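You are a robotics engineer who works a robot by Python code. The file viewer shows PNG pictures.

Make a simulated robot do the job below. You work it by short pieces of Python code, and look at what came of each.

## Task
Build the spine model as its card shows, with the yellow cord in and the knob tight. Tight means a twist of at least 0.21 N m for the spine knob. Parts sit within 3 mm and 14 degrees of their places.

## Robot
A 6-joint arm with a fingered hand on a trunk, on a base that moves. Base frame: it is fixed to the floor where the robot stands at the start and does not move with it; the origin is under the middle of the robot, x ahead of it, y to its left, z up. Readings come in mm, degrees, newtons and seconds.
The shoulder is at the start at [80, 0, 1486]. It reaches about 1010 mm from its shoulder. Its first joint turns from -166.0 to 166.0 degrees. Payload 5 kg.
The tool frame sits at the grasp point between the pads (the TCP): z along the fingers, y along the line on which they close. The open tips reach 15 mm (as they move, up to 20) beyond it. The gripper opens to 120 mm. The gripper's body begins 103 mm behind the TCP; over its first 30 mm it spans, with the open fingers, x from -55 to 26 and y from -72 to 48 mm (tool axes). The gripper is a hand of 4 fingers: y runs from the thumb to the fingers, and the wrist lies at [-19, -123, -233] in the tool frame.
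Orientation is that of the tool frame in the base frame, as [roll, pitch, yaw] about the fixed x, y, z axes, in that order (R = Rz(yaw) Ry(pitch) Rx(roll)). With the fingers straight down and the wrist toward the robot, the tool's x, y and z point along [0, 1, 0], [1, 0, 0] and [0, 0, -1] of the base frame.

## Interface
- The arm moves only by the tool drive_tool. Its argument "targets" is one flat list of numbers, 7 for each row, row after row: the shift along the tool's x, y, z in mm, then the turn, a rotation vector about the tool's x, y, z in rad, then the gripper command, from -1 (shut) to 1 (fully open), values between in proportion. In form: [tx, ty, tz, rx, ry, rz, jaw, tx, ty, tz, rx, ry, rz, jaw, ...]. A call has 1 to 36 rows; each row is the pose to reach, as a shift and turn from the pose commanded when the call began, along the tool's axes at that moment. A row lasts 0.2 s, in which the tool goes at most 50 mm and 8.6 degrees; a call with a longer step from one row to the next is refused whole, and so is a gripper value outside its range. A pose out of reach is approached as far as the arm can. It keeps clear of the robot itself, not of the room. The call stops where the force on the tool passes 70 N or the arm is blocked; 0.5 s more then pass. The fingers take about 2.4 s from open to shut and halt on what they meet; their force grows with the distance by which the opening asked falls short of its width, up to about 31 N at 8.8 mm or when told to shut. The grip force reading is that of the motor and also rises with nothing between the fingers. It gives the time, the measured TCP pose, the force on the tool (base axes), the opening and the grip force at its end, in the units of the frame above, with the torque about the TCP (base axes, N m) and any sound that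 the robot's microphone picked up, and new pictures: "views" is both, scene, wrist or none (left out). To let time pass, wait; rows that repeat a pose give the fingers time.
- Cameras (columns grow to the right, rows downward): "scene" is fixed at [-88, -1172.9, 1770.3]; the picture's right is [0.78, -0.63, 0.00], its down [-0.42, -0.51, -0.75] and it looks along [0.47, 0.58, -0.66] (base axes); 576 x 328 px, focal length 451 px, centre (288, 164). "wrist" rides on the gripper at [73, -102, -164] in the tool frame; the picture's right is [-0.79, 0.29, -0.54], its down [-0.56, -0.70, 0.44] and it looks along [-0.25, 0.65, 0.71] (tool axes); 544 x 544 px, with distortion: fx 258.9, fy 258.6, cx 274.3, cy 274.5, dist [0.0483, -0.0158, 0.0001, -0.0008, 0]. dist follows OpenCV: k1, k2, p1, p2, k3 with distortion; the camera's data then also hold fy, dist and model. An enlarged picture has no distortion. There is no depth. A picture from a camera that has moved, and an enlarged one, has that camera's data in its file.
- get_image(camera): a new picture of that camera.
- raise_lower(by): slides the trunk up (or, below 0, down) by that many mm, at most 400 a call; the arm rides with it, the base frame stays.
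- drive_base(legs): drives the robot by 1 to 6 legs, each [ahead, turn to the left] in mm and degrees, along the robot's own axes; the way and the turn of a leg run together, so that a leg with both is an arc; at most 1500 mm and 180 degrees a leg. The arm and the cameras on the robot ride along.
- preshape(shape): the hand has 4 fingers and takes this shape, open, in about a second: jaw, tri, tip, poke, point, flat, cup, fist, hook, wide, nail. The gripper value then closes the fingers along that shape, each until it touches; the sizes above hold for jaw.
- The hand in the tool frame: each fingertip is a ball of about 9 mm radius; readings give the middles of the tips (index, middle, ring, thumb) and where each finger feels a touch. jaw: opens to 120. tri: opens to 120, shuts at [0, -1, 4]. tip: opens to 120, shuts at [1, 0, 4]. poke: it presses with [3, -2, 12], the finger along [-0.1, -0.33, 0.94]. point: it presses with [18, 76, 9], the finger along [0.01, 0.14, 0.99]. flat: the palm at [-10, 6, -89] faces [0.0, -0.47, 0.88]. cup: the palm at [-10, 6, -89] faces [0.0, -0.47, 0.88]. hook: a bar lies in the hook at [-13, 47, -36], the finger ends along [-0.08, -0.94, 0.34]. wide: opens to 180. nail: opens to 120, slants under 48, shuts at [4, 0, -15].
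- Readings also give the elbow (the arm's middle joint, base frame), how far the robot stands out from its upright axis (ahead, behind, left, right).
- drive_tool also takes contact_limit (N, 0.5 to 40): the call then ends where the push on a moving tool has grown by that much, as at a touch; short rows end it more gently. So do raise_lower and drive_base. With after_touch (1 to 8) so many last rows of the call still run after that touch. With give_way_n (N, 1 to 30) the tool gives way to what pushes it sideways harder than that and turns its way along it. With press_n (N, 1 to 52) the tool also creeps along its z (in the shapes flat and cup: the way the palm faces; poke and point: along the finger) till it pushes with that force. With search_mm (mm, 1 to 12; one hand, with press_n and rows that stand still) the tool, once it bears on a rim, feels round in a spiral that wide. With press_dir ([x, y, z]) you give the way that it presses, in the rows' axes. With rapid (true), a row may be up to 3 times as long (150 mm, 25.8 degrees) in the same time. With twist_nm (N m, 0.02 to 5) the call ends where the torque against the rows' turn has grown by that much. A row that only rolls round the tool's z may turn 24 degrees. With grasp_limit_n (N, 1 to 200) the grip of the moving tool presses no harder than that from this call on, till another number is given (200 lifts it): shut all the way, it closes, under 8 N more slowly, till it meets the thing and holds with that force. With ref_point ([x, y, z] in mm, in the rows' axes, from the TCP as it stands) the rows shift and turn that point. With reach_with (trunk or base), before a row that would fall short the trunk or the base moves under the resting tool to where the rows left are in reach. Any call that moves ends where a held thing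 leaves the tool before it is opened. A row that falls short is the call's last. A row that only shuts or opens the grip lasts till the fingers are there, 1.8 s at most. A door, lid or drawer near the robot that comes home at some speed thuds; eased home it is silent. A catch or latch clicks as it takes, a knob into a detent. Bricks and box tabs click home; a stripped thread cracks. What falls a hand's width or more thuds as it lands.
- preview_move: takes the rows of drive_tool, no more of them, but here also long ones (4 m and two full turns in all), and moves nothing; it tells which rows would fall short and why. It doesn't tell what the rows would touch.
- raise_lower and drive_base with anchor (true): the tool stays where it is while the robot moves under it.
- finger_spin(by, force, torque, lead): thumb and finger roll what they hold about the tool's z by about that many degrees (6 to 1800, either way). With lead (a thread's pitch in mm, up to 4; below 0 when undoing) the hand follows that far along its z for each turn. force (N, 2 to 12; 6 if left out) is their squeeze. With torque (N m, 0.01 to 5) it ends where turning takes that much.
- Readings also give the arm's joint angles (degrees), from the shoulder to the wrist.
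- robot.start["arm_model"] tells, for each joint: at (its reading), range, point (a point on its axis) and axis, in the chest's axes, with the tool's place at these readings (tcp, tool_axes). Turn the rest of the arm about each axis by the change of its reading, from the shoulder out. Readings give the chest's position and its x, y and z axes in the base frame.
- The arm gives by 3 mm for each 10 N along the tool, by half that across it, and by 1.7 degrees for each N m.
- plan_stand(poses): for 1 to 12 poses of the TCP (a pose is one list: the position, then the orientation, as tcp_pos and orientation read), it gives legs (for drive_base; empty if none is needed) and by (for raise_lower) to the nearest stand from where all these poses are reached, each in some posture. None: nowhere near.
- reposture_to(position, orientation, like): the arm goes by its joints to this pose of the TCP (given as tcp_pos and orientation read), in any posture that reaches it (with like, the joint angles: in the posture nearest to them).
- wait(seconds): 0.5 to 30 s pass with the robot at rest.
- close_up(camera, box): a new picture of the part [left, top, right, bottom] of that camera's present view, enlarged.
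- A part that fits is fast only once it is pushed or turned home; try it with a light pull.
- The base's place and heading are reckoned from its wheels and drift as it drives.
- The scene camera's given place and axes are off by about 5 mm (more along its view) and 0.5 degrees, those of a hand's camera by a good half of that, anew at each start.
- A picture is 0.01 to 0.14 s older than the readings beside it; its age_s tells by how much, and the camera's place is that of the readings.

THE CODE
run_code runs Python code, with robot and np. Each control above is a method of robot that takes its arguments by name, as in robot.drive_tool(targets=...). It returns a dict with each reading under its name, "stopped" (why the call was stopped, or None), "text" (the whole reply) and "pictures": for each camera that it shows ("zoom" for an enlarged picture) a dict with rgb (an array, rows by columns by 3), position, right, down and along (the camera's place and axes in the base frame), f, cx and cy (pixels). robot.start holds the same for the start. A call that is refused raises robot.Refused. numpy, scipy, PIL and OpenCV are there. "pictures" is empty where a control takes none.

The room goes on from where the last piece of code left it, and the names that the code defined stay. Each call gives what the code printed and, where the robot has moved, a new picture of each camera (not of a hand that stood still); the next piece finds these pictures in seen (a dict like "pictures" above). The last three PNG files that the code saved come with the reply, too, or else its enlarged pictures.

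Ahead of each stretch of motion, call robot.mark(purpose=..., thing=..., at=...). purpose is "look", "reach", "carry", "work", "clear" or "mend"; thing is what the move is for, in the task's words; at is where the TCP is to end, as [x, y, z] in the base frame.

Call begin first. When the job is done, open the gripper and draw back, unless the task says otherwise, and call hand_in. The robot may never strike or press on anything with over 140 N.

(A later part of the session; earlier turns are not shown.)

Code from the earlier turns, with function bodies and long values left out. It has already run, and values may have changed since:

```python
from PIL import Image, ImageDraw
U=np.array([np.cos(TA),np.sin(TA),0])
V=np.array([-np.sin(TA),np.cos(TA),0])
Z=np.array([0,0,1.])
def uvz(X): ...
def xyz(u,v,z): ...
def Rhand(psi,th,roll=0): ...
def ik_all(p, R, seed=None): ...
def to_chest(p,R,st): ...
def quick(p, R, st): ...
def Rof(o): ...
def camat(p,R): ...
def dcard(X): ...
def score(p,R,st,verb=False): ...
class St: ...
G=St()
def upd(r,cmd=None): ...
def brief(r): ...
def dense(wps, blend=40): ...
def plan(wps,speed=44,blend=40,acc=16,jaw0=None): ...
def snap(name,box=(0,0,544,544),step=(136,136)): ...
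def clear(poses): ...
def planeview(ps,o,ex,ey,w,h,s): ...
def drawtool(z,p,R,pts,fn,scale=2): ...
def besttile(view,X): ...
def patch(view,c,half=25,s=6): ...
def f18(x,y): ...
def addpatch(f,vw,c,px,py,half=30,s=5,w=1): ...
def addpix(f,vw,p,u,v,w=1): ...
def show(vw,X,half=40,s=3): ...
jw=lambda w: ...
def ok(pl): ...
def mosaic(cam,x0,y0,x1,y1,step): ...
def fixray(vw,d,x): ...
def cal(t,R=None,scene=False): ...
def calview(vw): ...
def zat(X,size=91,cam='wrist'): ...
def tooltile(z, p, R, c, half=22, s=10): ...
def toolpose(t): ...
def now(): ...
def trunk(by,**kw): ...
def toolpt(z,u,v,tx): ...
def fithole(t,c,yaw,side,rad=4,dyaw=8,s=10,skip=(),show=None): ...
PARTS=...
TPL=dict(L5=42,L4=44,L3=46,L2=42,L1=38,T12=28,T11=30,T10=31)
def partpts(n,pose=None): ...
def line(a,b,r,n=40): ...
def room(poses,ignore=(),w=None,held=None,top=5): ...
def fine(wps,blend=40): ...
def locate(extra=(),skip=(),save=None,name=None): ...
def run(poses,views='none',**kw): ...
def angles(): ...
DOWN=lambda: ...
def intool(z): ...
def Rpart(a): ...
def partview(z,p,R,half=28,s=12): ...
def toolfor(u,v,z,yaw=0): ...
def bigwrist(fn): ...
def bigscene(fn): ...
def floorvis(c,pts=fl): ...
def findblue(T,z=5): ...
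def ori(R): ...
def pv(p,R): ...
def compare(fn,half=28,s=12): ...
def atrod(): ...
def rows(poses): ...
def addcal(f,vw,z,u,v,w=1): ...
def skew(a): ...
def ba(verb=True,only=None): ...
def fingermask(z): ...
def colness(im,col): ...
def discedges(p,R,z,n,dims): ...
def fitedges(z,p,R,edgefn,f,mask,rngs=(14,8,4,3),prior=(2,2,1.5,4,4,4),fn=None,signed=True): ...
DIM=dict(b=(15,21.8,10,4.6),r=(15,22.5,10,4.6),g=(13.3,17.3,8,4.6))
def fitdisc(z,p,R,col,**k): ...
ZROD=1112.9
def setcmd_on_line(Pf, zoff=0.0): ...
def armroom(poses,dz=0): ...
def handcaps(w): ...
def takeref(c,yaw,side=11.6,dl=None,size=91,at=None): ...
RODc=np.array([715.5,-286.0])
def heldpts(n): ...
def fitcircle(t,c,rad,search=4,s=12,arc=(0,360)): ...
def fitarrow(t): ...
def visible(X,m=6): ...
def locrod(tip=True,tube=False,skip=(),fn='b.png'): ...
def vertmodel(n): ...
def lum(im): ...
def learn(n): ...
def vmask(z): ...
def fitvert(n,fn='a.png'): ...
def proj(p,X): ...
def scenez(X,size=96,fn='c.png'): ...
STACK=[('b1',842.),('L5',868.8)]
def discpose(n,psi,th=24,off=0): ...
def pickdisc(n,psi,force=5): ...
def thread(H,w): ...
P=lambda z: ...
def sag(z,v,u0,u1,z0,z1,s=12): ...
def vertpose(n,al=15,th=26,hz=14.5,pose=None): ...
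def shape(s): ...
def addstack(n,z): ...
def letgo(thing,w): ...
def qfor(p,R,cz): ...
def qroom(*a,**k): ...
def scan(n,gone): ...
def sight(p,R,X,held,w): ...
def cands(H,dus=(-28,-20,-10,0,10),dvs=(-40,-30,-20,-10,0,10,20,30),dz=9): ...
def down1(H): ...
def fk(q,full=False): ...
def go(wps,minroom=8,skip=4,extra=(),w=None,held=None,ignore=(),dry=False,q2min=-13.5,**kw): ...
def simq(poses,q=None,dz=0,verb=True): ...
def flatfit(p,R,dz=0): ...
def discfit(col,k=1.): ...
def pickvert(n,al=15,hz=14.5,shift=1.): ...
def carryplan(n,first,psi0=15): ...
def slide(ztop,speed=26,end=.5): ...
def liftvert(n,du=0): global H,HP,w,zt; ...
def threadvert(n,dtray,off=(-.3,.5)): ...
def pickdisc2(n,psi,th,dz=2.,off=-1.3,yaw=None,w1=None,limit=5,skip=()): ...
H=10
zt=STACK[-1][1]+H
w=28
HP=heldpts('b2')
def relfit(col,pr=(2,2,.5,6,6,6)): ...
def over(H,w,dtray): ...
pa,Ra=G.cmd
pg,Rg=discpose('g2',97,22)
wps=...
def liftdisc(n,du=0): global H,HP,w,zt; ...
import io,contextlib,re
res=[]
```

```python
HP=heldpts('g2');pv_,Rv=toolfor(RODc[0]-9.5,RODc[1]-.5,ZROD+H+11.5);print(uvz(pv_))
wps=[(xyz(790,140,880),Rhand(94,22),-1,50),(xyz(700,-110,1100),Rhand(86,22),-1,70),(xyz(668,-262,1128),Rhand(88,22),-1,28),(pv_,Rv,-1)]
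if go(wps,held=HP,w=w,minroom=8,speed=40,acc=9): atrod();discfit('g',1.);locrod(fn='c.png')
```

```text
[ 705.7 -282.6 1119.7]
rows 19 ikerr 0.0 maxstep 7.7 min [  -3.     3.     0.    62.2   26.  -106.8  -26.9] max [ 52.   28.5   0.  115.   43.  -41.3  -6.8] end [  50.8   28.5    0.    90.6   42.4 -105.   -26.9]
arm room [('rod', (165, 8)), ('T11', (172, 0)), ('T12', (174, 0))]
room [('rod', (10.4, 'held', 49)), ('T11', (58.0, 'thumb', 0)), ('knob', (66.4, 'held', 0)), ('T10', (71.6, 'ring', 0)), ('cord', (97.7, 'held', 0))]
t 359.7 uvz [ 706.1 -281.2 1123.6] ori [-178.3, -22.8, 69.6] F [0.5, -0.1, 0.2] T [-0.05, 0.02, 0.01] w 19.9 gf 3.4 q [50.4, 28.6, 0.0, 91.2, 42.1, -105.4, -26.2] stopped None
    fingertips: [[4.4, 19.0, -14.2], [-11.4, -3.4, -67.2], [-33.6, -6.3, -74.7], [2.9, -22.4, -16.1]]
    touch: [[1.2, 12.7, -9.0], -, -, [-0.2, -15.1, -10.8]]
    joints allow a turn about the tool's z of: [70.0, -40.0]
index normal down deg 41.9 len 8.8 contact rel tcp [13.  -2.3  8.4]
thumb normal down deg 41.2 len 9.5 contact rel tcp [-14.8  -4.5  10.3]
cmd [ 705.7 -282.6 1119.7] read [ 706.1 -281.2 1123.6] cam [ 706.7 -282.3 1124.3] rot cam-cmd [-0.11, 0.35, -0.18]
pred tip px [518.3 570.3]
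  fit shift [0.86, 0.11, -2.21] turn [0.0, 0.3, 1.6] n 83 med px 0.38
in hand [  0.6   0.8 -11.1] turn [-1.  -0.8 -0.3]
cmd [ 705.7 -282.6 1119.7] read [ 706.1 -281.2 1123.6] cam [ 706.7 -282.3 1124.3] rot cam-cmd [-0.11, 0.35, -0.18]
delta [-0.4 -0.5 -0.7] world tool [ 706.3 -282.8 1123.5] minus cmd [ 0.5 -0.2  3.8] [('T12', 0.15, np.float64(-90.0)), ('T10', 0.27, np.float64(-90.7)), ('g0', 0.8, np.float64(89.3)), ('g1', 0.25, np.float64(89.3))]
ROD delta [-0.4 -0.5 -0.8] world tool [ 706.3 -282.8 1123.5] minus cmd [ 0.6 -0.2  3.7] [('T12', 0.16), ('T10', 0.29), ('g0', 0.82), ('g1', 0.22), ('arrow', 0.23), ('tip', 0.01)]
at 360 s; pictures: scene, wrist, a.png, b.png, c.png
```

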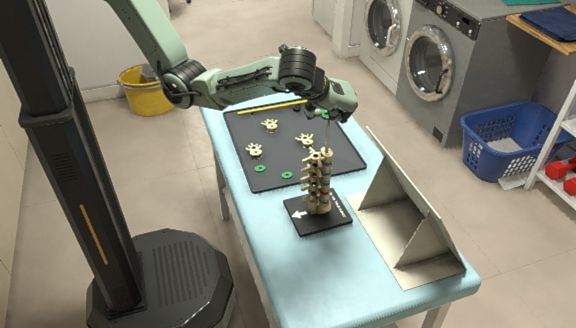

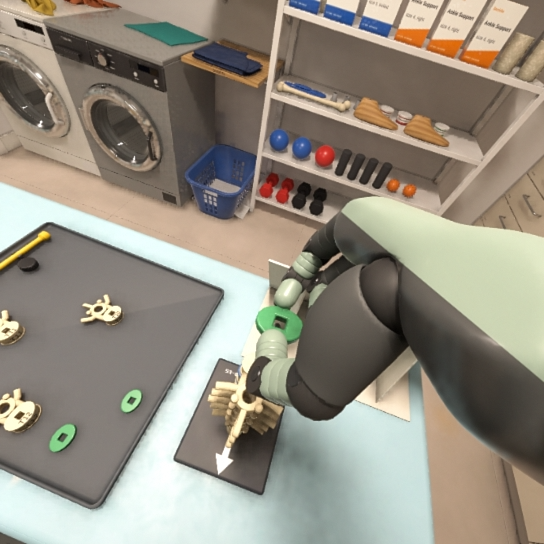

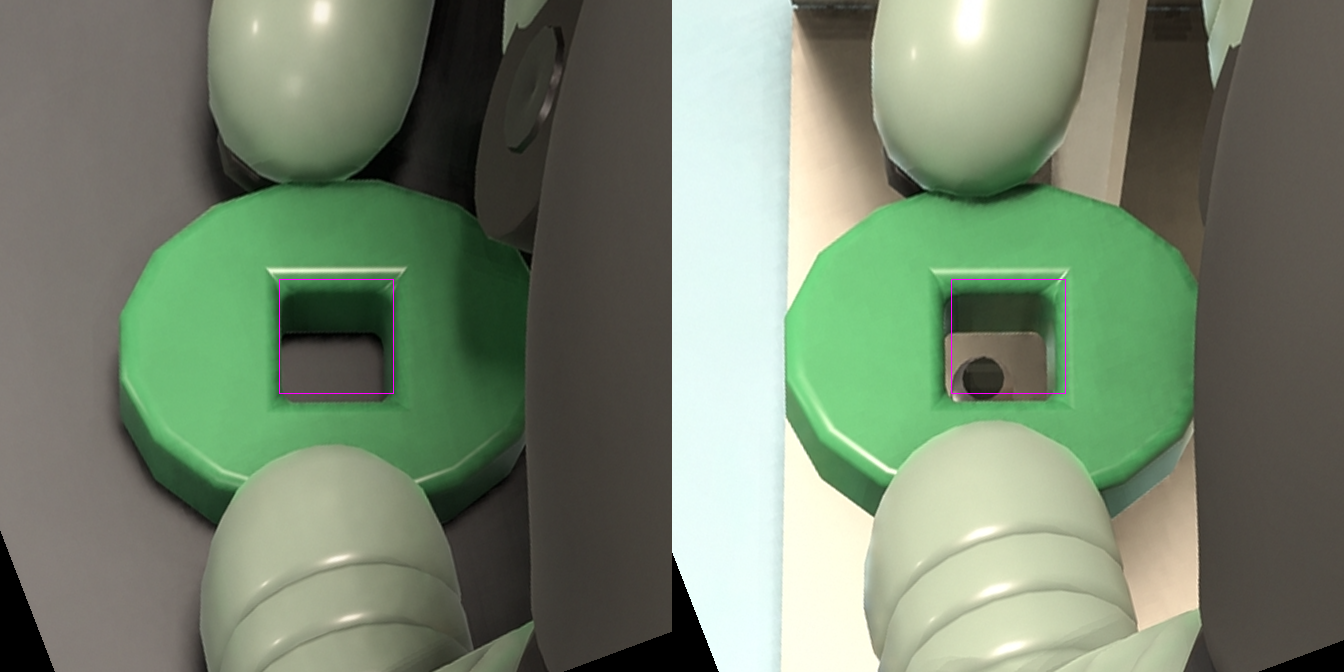

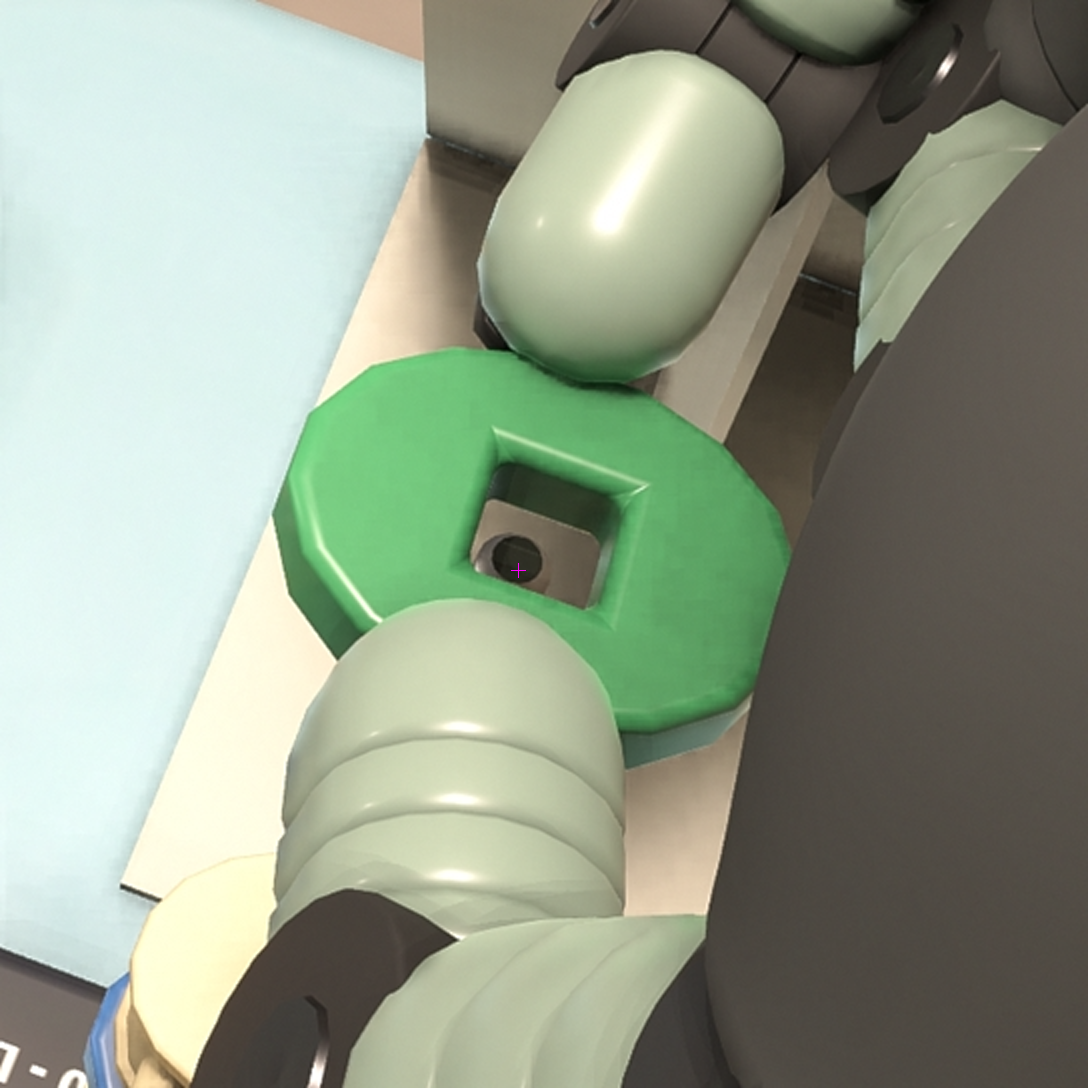

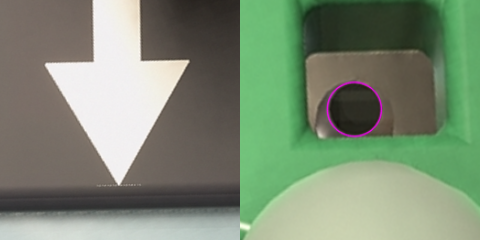

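```python
def threaddisc(col,gap=3.5):
    G.cmd=(G.wp.copy(),G.cmd[1]);G.off=np.array([-2.3,0]);print('tilt of hand',round(np.degrees(np.arcsin(P(1000)[1][2,0])),1))
    pl=plan([P(ZROD+H+gap)],speed=8,acc=5)
    if room([P(zt+5),P((zt+1120)/2)],w=w,top=2)<1 or not ok(pl+[P(zt)]): return False
    run(pl);compare('a.png');discfit(col);locrod(fn='c.png')
    b=G.wp+G.tR@(G.hp+G.hR@np.array([0,0,-H]));e=uvz(b)-np.array([*RODc,ZROD]);print('hole bottom minus tip',e)
    if np.hypot(e[0]+2.3,e[1])>2.5 or e[2]<.5: return False
    G.cmd=(G.wp.copy(),G.cmd[1]);G.off=np.array([0,.1])
    zend=max(1088,zt+6)
    r=run([P(z) for z in [ZROD+H+e[2]-.8]+list(np.linspace(ZROD+H+e[2],zend,7)[1:])],contact_limit=4);angles();compare('a.png');print('force',uvz(np.array(G.r['contact_force'])))
    return r['stopped'] is None
G.hp=G.hp+np.array([.25,-.35,-.5])
done=threaddisc('g')
```

```text
tilt of hand 22.8
room [('rod', (5.0, 'index', 1)), ('stack', (7.9, 'index', 0))]
t 360.7 uvz [ 712.2 -280.6 1109.2] ori [-178.8, -22.5, 68.2] F [0.2, 0.2, 0.1] T [0.0, 0.02, 0.01] w 20.4 gf 3.2 q [50.0, 27.6, 0.0, 90.5, 41.4, -102.7, -26.2] stopped None
    fingertips: [[4.4, 19.0, -14.2], [-9.9, -4.0, -62.1], [-33.1, -7.7, -73.4], [3.1, -23.9, -16.2]]
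    touch: [[-0.4, 11.8, -9.7], -, -, [1.6, -16.1, -11.0]]
    joints allow a turn about the tool's z of: [80.0, -50.0]
cmd [ 712.6 -282.2 1113.4] read [ 712.2 -280.6 1109.2] cam [ 712.  -282.4 1111.9] rot cam-cmd [-0.24, 0.12, 0.02]
  fit shift [-0.27, 0.14, -0.63] turn [0.3, -0.7, -2.0] n 88 med px 0.56
in hand [  0.7   0.2 -11. ] turn [-0.7 -1.5 -2.2]
cmd [ 712.6 -282.2 1113.4] read [ 712.2 -280.6 1109.2] cam [ 712.  -282.4 1111.9] rot cam-cmd [-0.24, 0.12, 0.02]
delta [-0.  -0.3 -0.6] world tool [ 712.  -282.6 1111.2] minus cmd [-0.6 -0.4 -2.1] [('T10', 0.04, np.float64(-90.3)), ('g0', 0.41, np.float64(89.4)), ('g1', 0.43, np.float64(89.5))]
ROD delta [-0.   0.1 -1.1] world tool [ 712.  -282.3 1110.8] minus cmd [-0.6 -0.  -2.6] [('T10', 0.23), ('g0', 0.57), ('g1', 0.22), ('arrow', 0.4), ('tip', 0.01)]
hole bottom minus tip [-3.1  0.2  0.3]
at 361 s; pictures: scene, wrist, a.png, c.png
```

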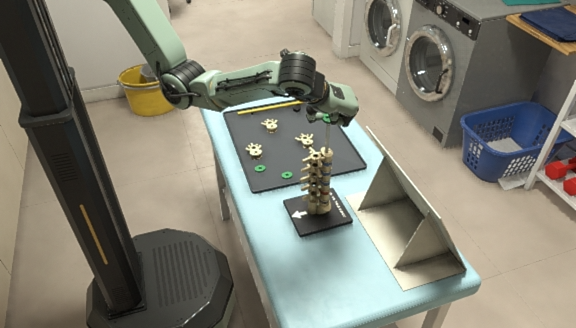

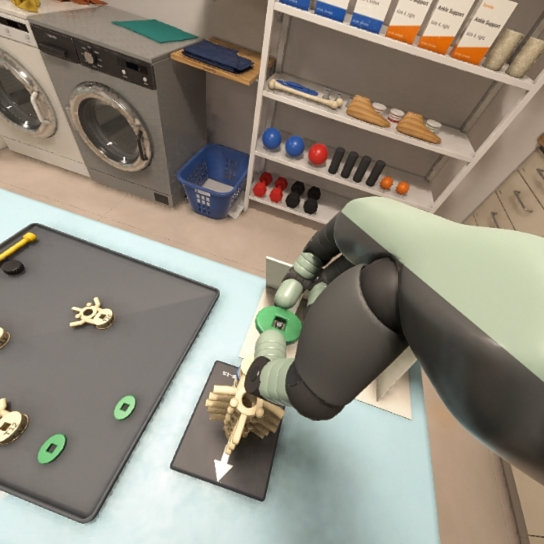

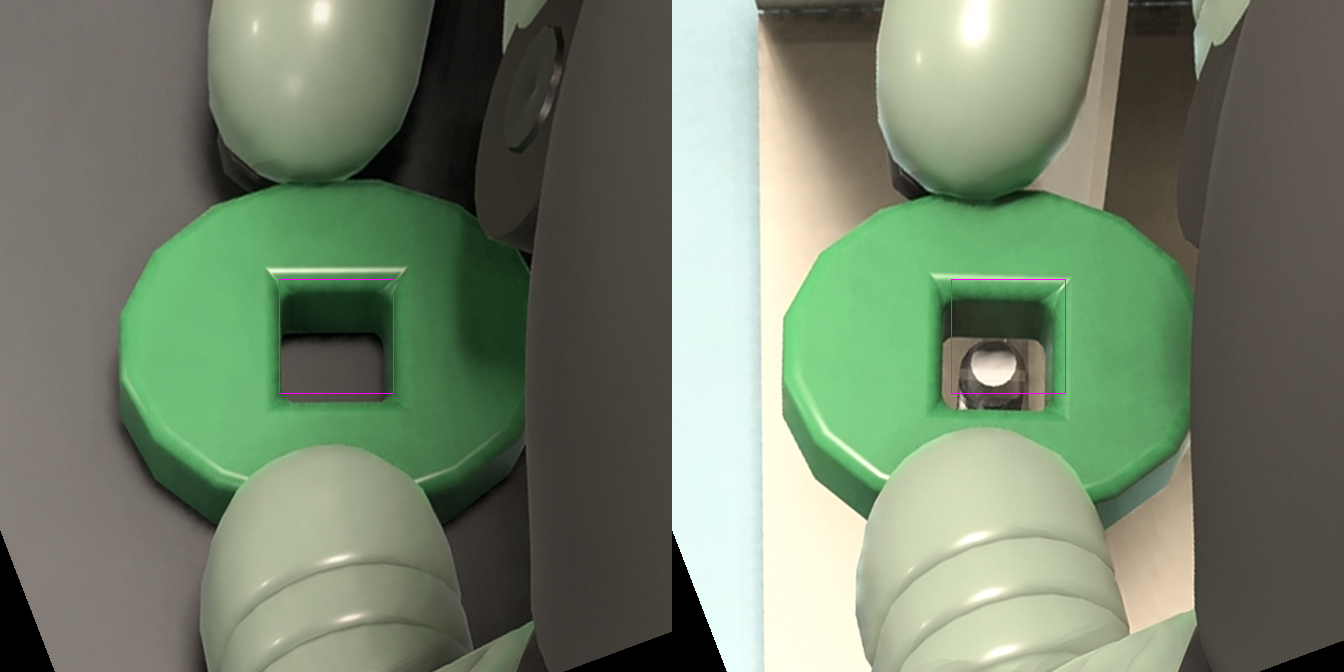

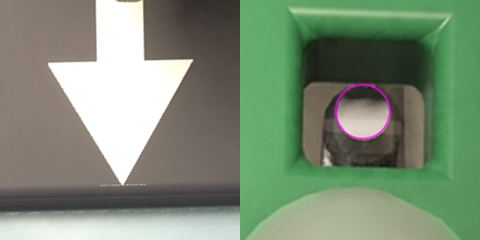

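```python
def finishdisc(col):
    b=G.wp+G.tR@(G.hp+G.hR@np.array([0,0,-H]));e=uvz(b)-np.array([*RODc,ZROD])
    G.cmd=(G.wp.copy(),G.cmd[1]);G.off=np.array([0,.1]);zend=max(1088,zt+6)
    r=run([P(z) for z in [ZROD+H+e[2]-.3]+list(np.linspace(ZROD+H+e[2],zend,7)[1:])],contact_limit=4);angles();compare('a.png');print('force',uvz(np.array(G.r['contact_force'])))
    return r['stopped'] is None
if finishdisc('g'):
    F=uvz(np.array(G.r['contact_force']))
    if np.hypot(*F[:2])<3: G.off=G.off+.25*F[:2];compare('b.png');slide(zt,end=1.8);scenez(xyz(*RODc,zt-20),64,'c.png')
```

```text
t 362.6 uvz [ 717.2 -282.  1078.3] ori [-178.1, -22.4, 70.0] F [1.9, 0.4, 1.1] T [-0.05, 0.03, 0.03] w 20.4 gf 3.0 q [49.5, 27.4, 0.0, 85.5, 40.5, -99.8, -30.8] stopped None
    fingertips: [[4.4, 19.0, -14.2], [-9.9, -4.0, -62.1], [-33.1, -7.7, -73.4], [3.1, -23.9, -16.2]]
    touch: [[-0.7, 12.1, -8.0], -, -, [-0.3, -15.5, -7.7]]
    joints allow a turn about the tool's z of: [90.0, -70.0]
index normal down deg 44.8 len 10.6 contact rel tcp [12.4 -3.5  6.8]
thumb normal down deg 49.2 len 12.4 contact rel tcp [-15.2  -3.5   7.5]
cmd [ 714.9 -282.4 1077.6] read [ 717.2 -282.  1078.3] cam [ 716.1 -281.5 1078.6] rot cam-cmd [-0.16, 0.19, -0.07]
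force [1.6 1.  1.1]
cmd [ 714.9 -282.4 1077.6] read [ 717.2 -282.  1078.3] cam [ 716.1 -281.5 1078.6] rot cam-cmd [-0.16, 0.19, -0.07]
rows 8 ikerr 0.0001 maxstep 2.6 min [ 49.8  25.5   0.   76.4  40.1 -99.1 -38. ] max [ 49.8  27.2   0.   84.4  40.7 -91.7 -31.8] end [ 49.8  25.5   0.   76.4  40.1 -91.7 -38. ]
t 364.2 uvz [ 715.4 -281.  1007.2] ori [-178.1, -22.3, 69.8] F [0.4, 0.6, 0.3] T [-0.01, 0.01, 0.0] w 20.6 gf 3.0 q [49.5, 25.3, 0.0, 76.9, 39.7, -91.6, -37.6] stopped None
    fingertips: [[4.4, 19.0, -14.2], [-11.2, -4.0, -64.1], [-33.1, -7.7, -73.4], [2.7, -22.5, -16.1]]
    touch: [[-0.9, 11.9, -8.2], -, -, [-1.2, -16.3, -6.9]]
    joints allow a turn about the tool's z of: [120.0, -50.0]
index normal down deg 43.3 len 10.7 contact rel tcp [12.2 -3.8  6.9]
thumb normal down deg 59.9 len 11.8 contact rel tcp [-16.1  -4.    6.4]
cmd [ 715.3 -282.1 1007.8] read [ 715.4 -281.  1007.2] cam [ 715.5 -280.6 1008.2] rot cam-cmd [-0.16, 0.23, -0.16]
top [ 716.1 -284.1 1018.6] aim 1016.4
at 364 s; pictures: scene, wrist, b.png, a.png, c.png
```

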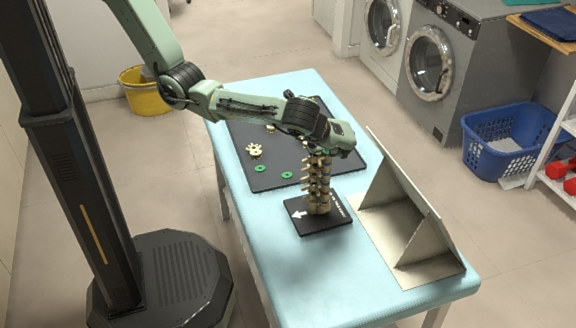

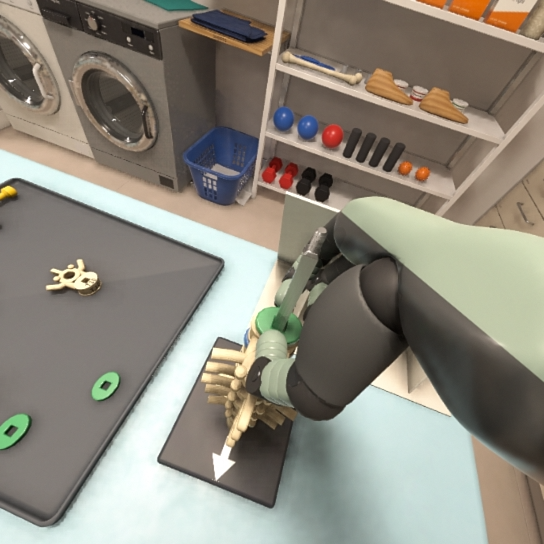

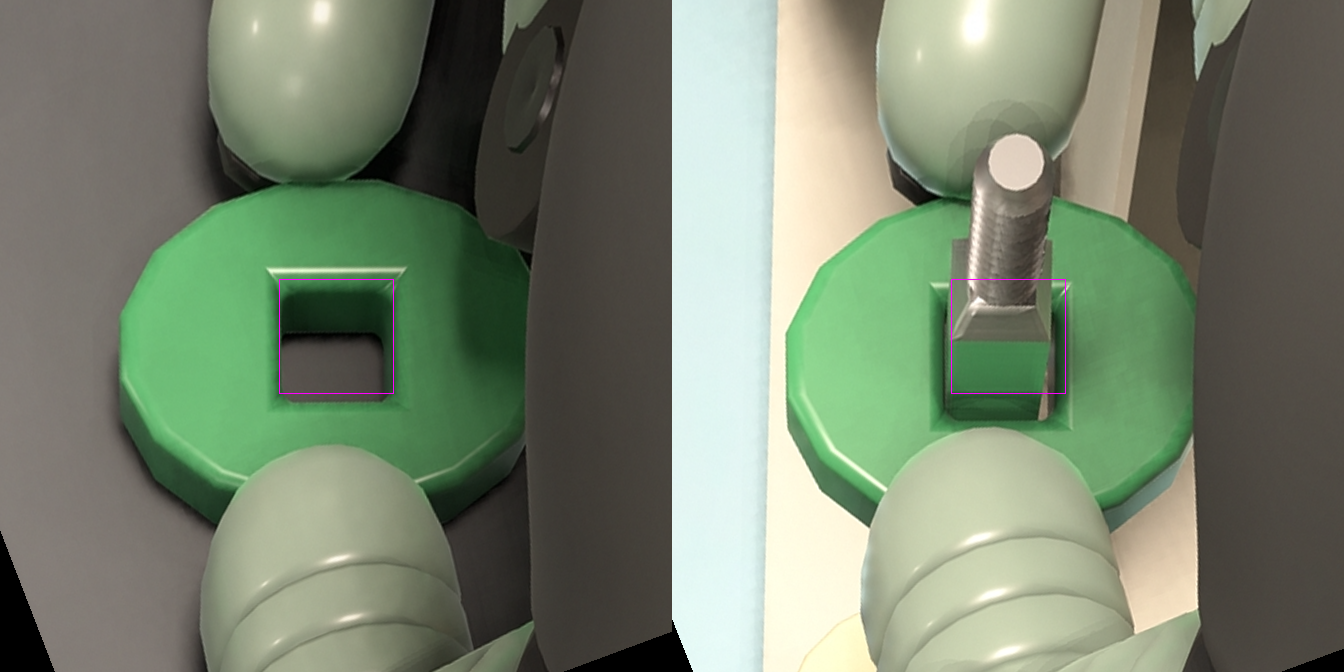

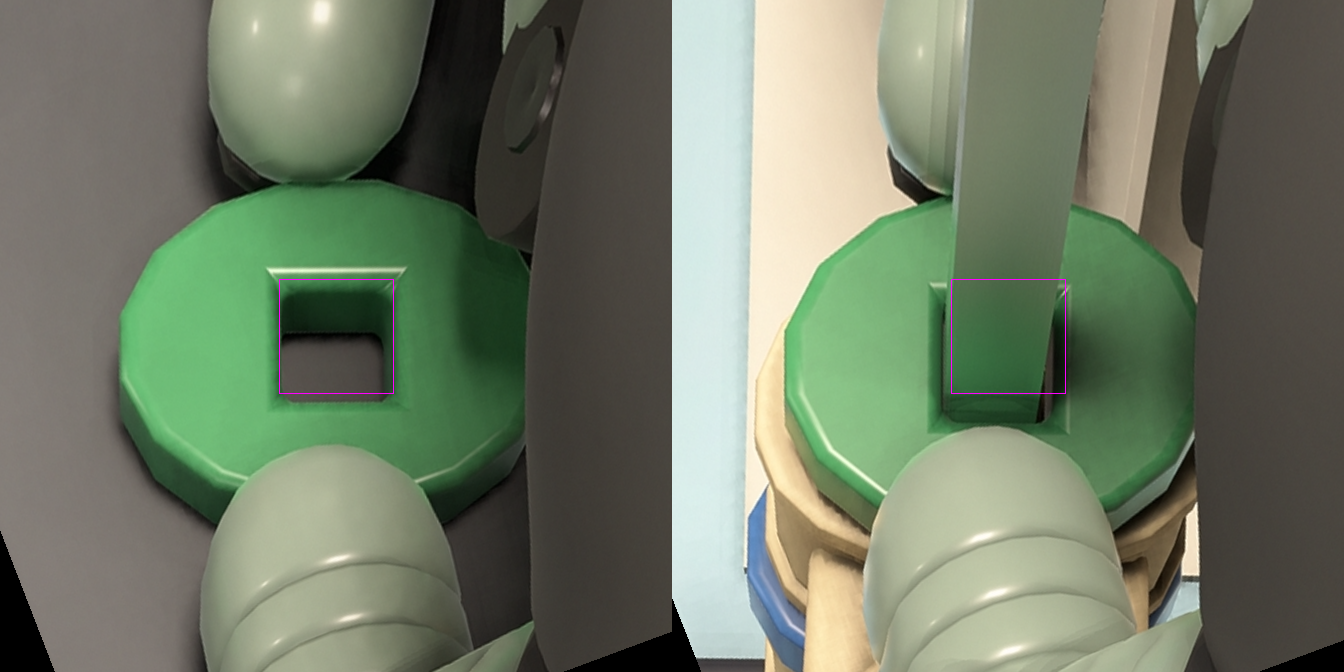

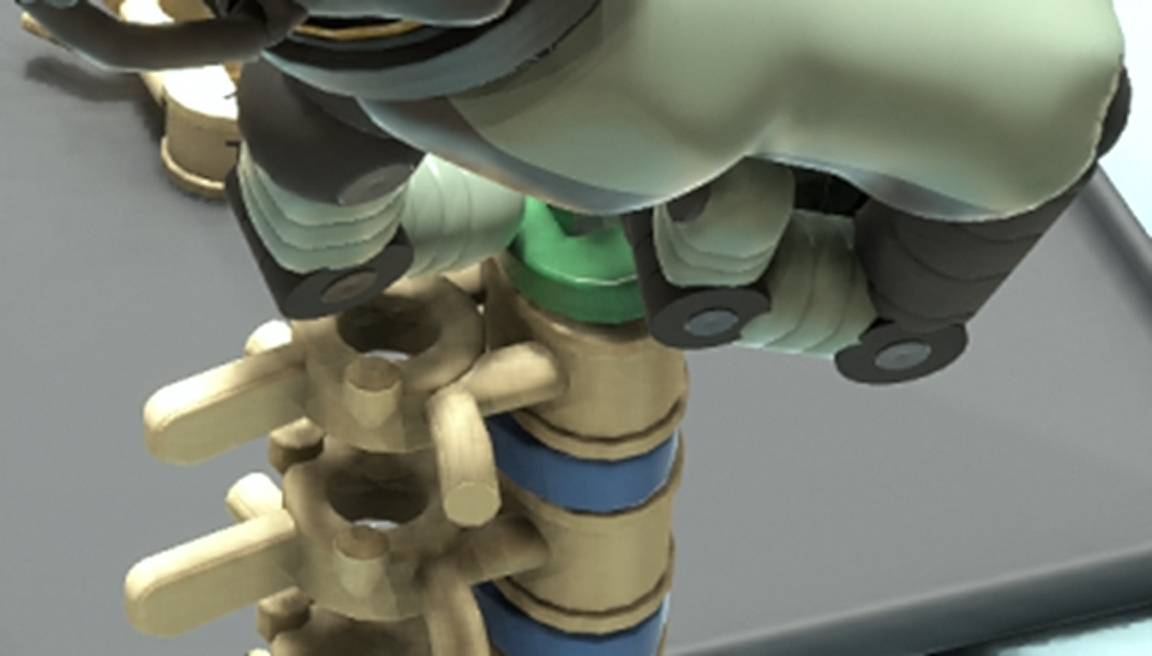

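```python
robot.mark(purpose='clear',thing='green disc',at=list(G.cmd[0]-V*50+Z*30))
pa,Ra=G.cmd;run([(pa-Z*.5,Ra,jw(40))]*2,grasp_limit_n=200);addstack('g2',zt)
G.shape='tip'
for al in(15,-15,-17,-19):
    pg,Rg,wg=vertpose('T12',al,hz=14);print(al,[np.round(qfor(pg+Z*h,Rg,G.cp[2])[[0,1,3,5,6]],1).tolist() for h in(0,36)],round(wg,1))
    for w_ in(wg+11,wg): room([(pg,Rg,jw(w_))],top=3)
G.shape='nail';print(TPL)
```

```text
t 365.8 uvz [ 715.8 -280.5 1007.1] ori [-178.2, -22.3, 69.9] F [0.2, -0.1, 0.3] T [-0.01, -0.02, 0.0] w 40.3 gf 0.0 q [49.4, 25.3, 0.0, 76.9, 39.7, -91.5, -37.6] stopped None
    fingertips: [[2.9, 30.1, -13.7], [-11.4, -4.0, -56.1], [-33.5, -7.7, -65.6], [2.5, -31.2, -17.1]]
    joints allow a turn about the tool's z of: [120.0, -50.0]
15 [[-24.6, -18.8, 90.6, -62.7, 127.5], [-24.6, -20.7, 98.4, -66.7, 122.8]] 59.5
room [('T12', (3.2, 'thumb', 0)), ('rim', (15.8, 'ring', 0)), ('g0', (17.7, 'index', 0))]
room [('T12', (-1.5, 'thumb', 0)), ('rim', (15.8, 'ring', 0)), ('g0', (21.5, 'index', 0))]
-15 [[-29.7, -6.4, 80.2, -88.0, 150.5], [-29.7, -8.2, 88.3, -92.7, 146.2]] 59.5
room [('T12', (1.5, 'thumb', 0)), ('rim', (16.1, 'ring', 0)), ('g0', (17.0, 'index', 0))]
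room [('T12', (-1.4, 'thumb', 0)), ('rim', (16.1, 'ring', 0)), ('g0', (21.9, 'index', 0))]
-17 [[-29.7, -5.5, 79.3, -89.3, 151.8], [-29.7, -7.3, 87.5, -94.0, 147.6]] 60.2
room [('T12', (3.6, 'thumb', 0)), ('rim', (16.1, 'ring', 0)), ('g0', (17.2, 'index', 0))]
room [('T12', (-1.2, 'thumb', 0)), ('rim', (16.1, 'ring', 0)), ('g0', (22.2, 'index', 0))]
-19 [[-29.6, -4.6, 78.4, -90.5, 153.2], [-29.6, -6.4, 86.6, -95.3, 149.0]] 60.9
room [('T12', (2.4, 'thumb', 0)), ('rim', (16.1, 'ring', 0)), ('g0', (17.5, 'index', 0))]
room [('T12', (-0.7, 'thumb', 0)), ('rim', (16.1, 'ring', 0)), ('g0', (22.5, 'index', 0))]
{'L5': 42, 'L4': 44, 'L3': 46, 'L2': 42, 'L1': 38, 'T12': 28, 'T11': 30, 'T10': 31}
at 366 s; pictures: scene, wrist
```

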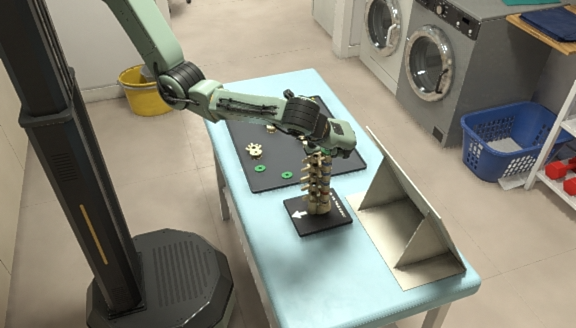

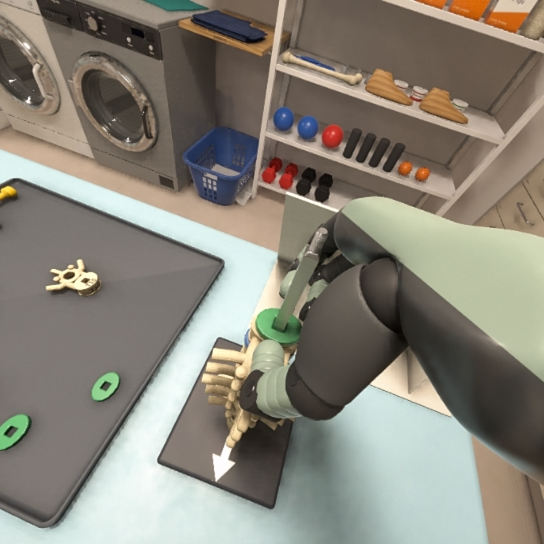

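```python
pg,Rg,wg=vertpose('T12',-17,hz=14)
wps=[(pa-V*14+Z*14,Ra,jw(40),10),(pa-V*48+Z*32-U*14,Rhand(82,23),jw(40),22),(xyz(632,-332,1056),Rhand(55,24),jw(46),40),(xyz(645,-190,1035),Rhand(18,25),jw(70),50),(xyz(650,-40,900),Rhand(-10,26),1,60),(pg+Z*52+U*6-V*4,Rg,1,20),(pg+Z*36,Rg,1)]
robot.mark(purpose='reach',thing='vertebra T12',at=list(pg))
if go(wps,minroom=10,skip=2): shape('tip');locate(extra=('T12',),save='a.png');scenez(xyz(*RODc,995),64)
z=zat(xyz(595,45,795),130);drawtool(z,pg-G.dl,Rg,[(0,-wg/2-9.9,4),(0,wg/2+8.7,4)],'b.png')
```

```text
rows 21 ikerr 0.0001 maxstep 17.5 min [-29.7 -14.3   0.   76.1 -43.9 -94.8 -37.9] max [ 58.8  27.1   0.  124.8  40.6 -70.8 147.6] end [-29.7  -7.3   0.   87.5 -42.1 -94.  147.6]
arm room [('rod', (130, 0)), ('stack', (175, 0)), ('rim', (186, 20))]
room [('stack', (14.4, 'index', 0)), ('rod', (15.2, 'index', 0)), ('g0', (32.6, 'index', 61)), ('T12', (35.8, 'thumb', 61)), ('rim', (43.8, 'index', 61))]
NOT RUN: joint guard [ 26.  27.  26.  23.  19.  15.  11.   6.   1.  -4.  -8. -11. -13. -14. -14. -12. -10.  -9.  -8.  -7.  -7.] [ 76.  77.  80.  86.  93.  99. 105. 111. 117. 121. 124. 125. 123. 119. 113. 107. 101.  96.  92.  89.  87.] [-92. -93. -92. -91. -90. -89. -87. -83. -79. -75. -73. -71. -71. -73. -77. -82. -87. -91. -94. -95. -94.]
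at 366 s; pictures: b.png
```

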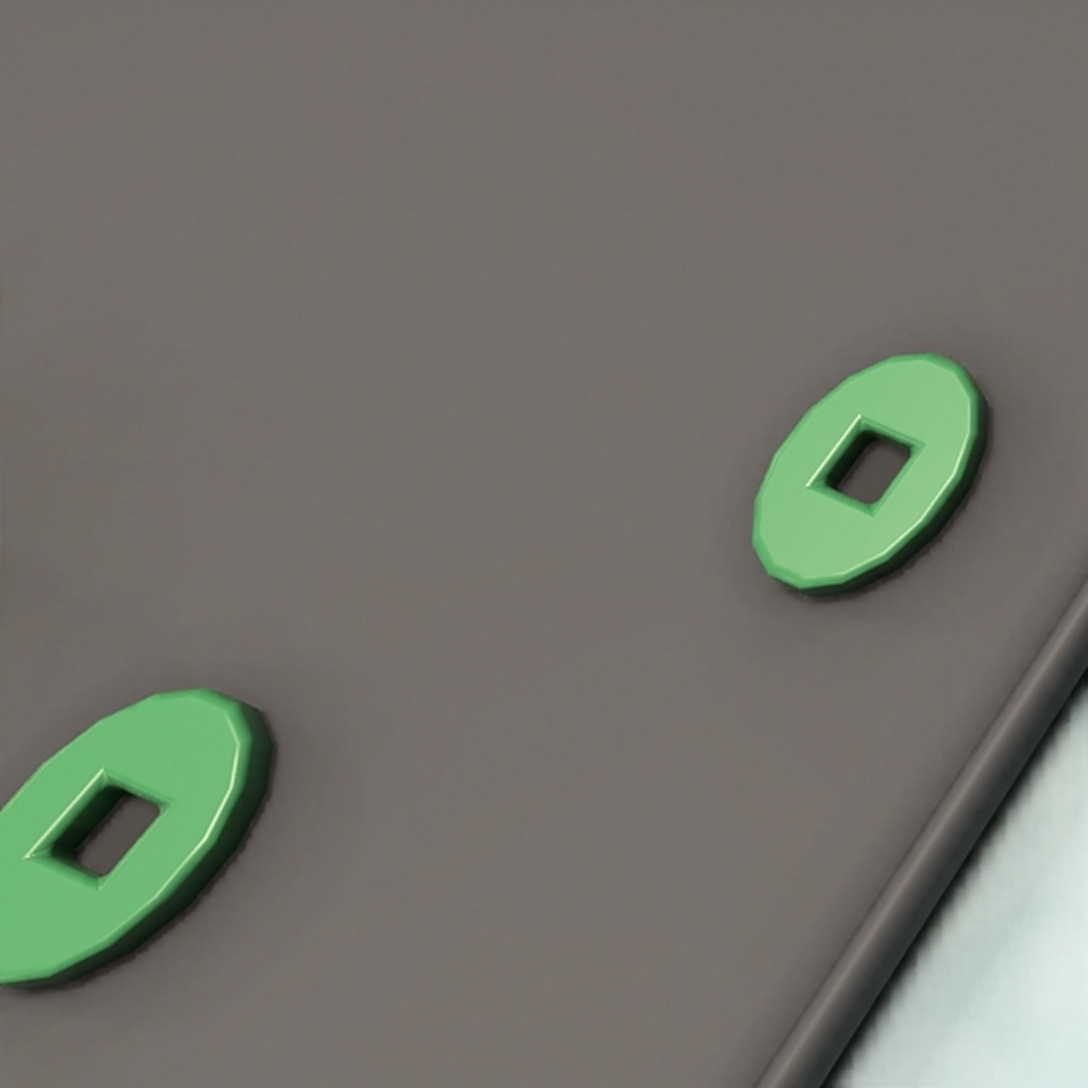

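```python
wps[3]=(xyz(655,-195,1035),Rhand(10,25),jw(66),45);wps[4]=(xyz(668,-45,900),Rhand(-14,26),1,60)
if go(wps,minroom=10,skip=2):
    shape('tip');locate(extra=('T12',),save='a.png');scenez(xyz(*RODc,995),64)
    z=zat(xyz(595,45,795),130);drawtool(z,pg-G.dl,Rg,[(0,-wg/2-9.9,4),(0,wg/2+8.7,4)],'b.png')
```

```text
rows 22 ikerr 0.0001 maxstep 15.8 min [-29.7 -10.7   0.   76.1 -44.1 -94.8 -37.9] max [ 58.8  27.1   0.  123.5  40.6 -72.9 147.6] end [-29.7  -7.3   0.   87.5 -42.1 -94.  147.6]
arm room [('rod', (130, 0)), ('stack', (175, 0)), ('rim', (186, 21))]
room [('stack', (14.5, 'index', 0)), ('rod', (15.2, 'index', 0)), ('g0', (37.9, 'index', 65)), ('T12', (40.7, 'thumb', 65)), ('rim', (49.4, 'index', 65))]
t 370.6 uvz [597.3  32.2 832.4] ori [179.7, -26.1, -37.0] F [0.4, -0.2, -0.7] T [0.01, -0.02, -0.01] w 111.3 gf 0.0 q [-29.9, -7.4, 0.0, 87.5, -42.3, -94.1, 147.6] stopped None
    fingertips: [[0.2, 66.0, 4.2], [-10.6, -4.0, -55.1], [-33.5, -7.7, -65.6], [-0.2, -70.4, 1.8]]
    joints allow a turn about the tool's z of: [40.0, -40.0]
cmd [597.9  32.6 831. ] read [597.4  32.1 832.5] cam [597.6  30.7 831.5] rot cam-cmd [-0.17, 0.01, 0.25]
delta [1.1 0.2 0.5] world tool [598.7  30.9 832. ] minus cmd [ 0.8 -1.7  1. ] [('T12', 0.33, np.float64(-90.0)), ('T10', 0.33, np.float64(-90.0)), ('g1', 0.13, np.float64(89.2))]
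at 376 s; pictures: scene, wrist, a.png, c.png, b.png
```

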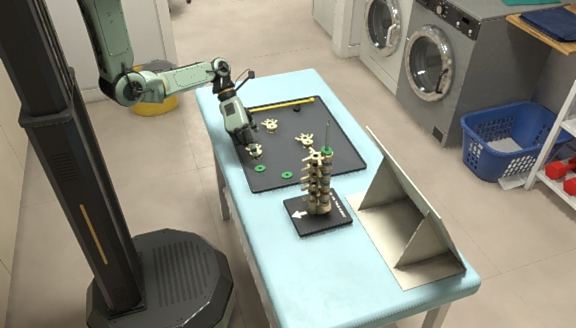

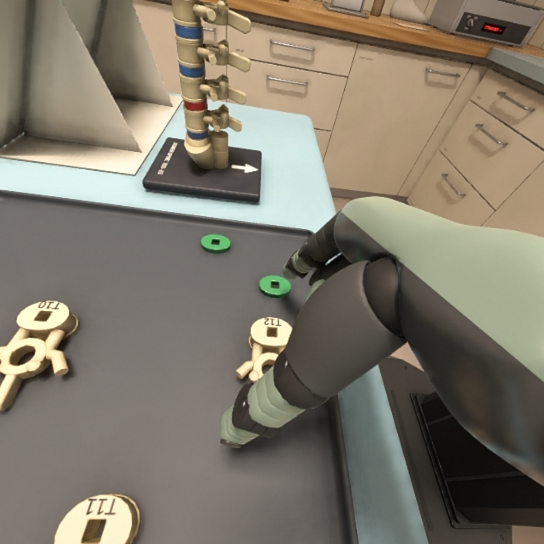

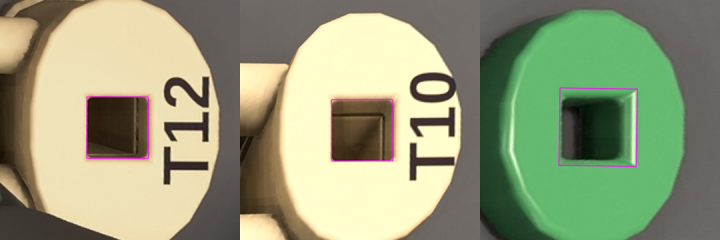

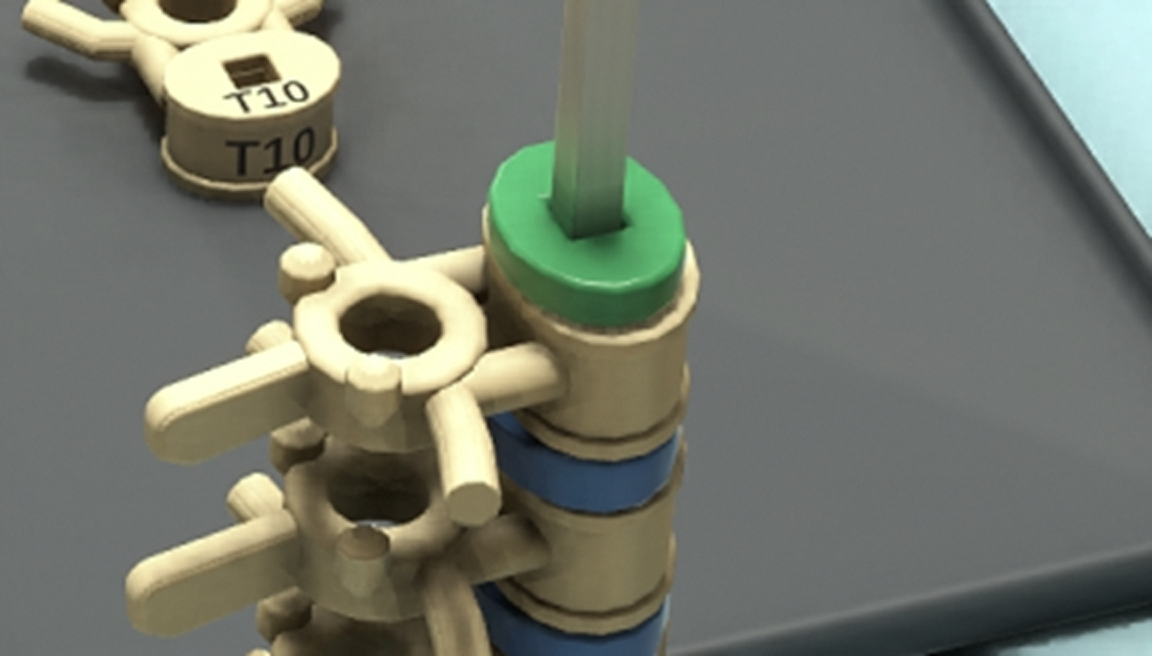

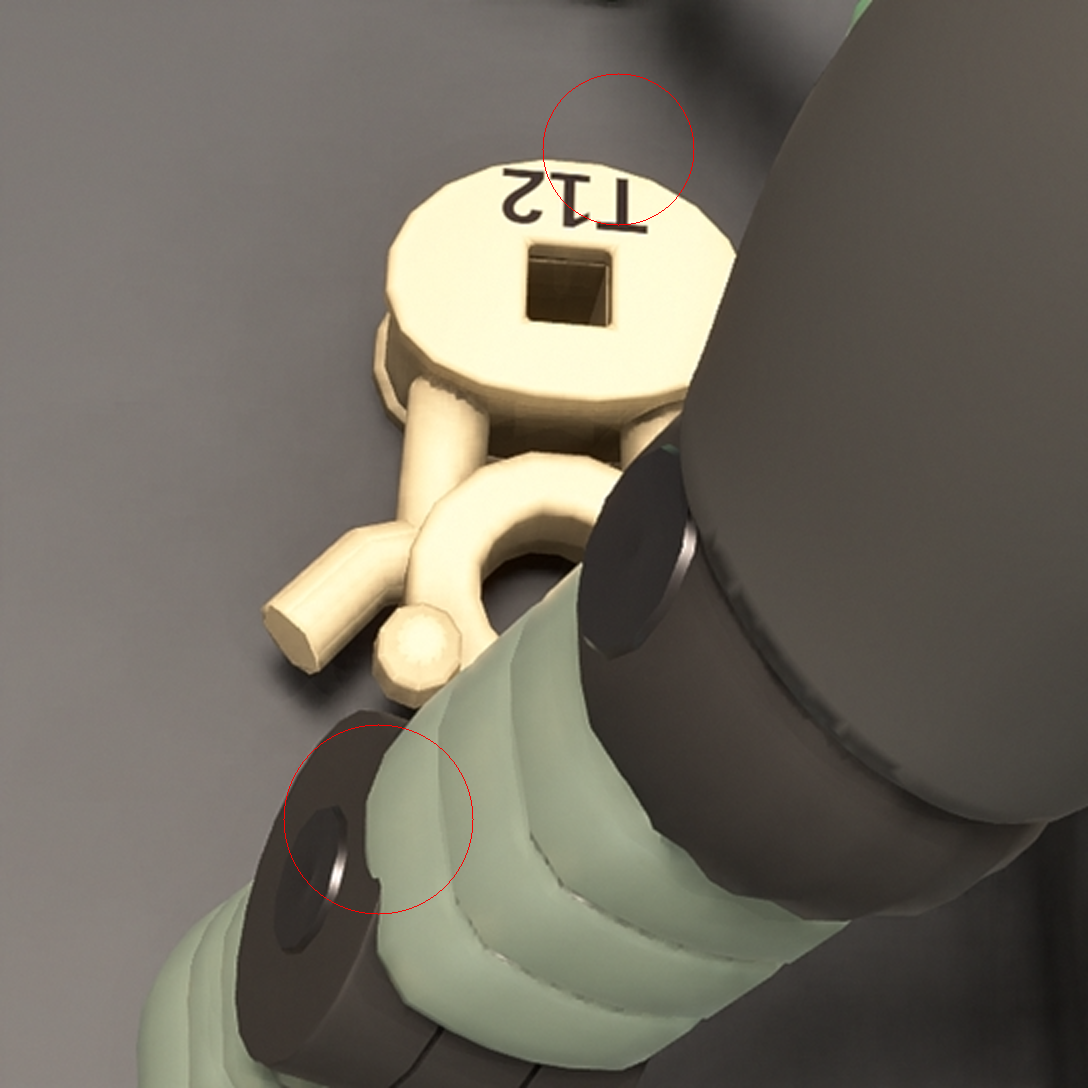

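```python
if pickvert('T12',al=-17,hz=14,shift=.6):
    if 48<G.r['width']<58: liftvert('T12',1);cands(H,dus=(-45,-35,-25,-15,0,10),dvs=(-40,-30,-20,-10,0,10,20),dz=10)
```

```text
room 3.2
room [('T12', (3.2, 'thumb', 0)), ('rim', (15.7, 'ring', 0)), ('g0', (16.6, 'index', 0))]
t 379.7 uvz [596.9  33.9 793.6] ori [179.8, -25.9, -36.9] F [0.2, -0.3, 0.2] T [-0.02, -0.01, 0.01] w 73.1 gf 0.1 q [-30.2, -5.4, 0.0, 78.9, -42.0, -89.3, 152.2] stopped None
    fingertips: [[-0.4, 44.5, 5.8], [-10.6, -4.0, -55.1], [-32.1, -7.9, -64.9], [-0.2, -45.9, 4.3]]
    joints allow a turn about the tool's z of: [30.0, -50.0]
t 381.4 uvz [596.7  33.7 793.5] ori [179.8, -25.9, -37.0] F [-1.6, -0.6, -0.5] T [0.04, 0.01, -0.02] w 53.9 gf 8.8 q [-30.2, -5.4, 0.0, 78.9, -41.9, -89.4, 152.2] stopped None
    mean force: [0.18, -0.06, -0.07]
    fingertips: [[0.4, 35.3, 5.0], [-11.0, -4.9, -64.0], [-32.6, -7.7, -73.2], [0.1, -38.7, 2.9]]
    touch: [[-0.1, 27.8, 3.9], -, -, [2.6, -32.3, 0.2]]
    joints allow a turn about the tool's z of: [30.0, -50.0]
index normal down deg -5.6 len 7.6 contact rel tcp [ -6.5 -27.1  -3.5]
thumb normal down deg -28.7 len 7.4 contact rel tcp [11.7 30.2  0.9]
cmd [597.7  32.1 794.5] read [596.7  33.7 793.5] cam [596.1  33.3 793.8] rot cam-cmd [-0.1, 0.08, 0.12]
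delta [2.  0.2 0.2] world tool [598.1  33.5 794. ] minus cmd [ 0.4  1.4 -0.5] [('g1', 0.08, np.float64(89.2))]
ref [595.2  19.3 800.2] -91.7
in tool [ 3.9 14.5 -5. ]
t 382.7 uvz [601.4  34.4 835.1] ori [179.8, -25.9, -36.9] F [0.2, -0.1, 1.0] T [-0.02, 0.04, 0.0] w 53.4 gf 8.8 q [-29.7, -6.9, 0.0, 87.9, -42.2, -94.6, 146.8] stopped None
    fingertips: [[0.4, 35.3, 5.0], [-10.7, -2.8, -69.4], [-33.0, -5.2, -77.1], [0.3, -39.0, 4.4]]
    touch: [[-2.4, 27.7, 4.6], -, -, [2.0, -32.5, 1.0]]
    joints allow a turn about the tool's z of: [40.0, -40.0]
index normal down deg 6.3 len 8.1 contact rel tcp [ -8.1 -26.5  -5.1]
thumb normal down deg -30.5 len 7.5 contact rel tcp [11.5 30.5 -0.1]
cmd [603.1  33.5 836. ] read [601.4  34.4 835.1] cam [600.8  33.9 835.9] rot cam-cmd [0.02, 0.15, 0.19]
  fit shift [-0.11, -0.33, -0.14] turn [-0.2, -0.1, -0.6] n 97 med px 0.14
at 383 s; pictures: scene, wrist, b.png, c.png, a.png
```

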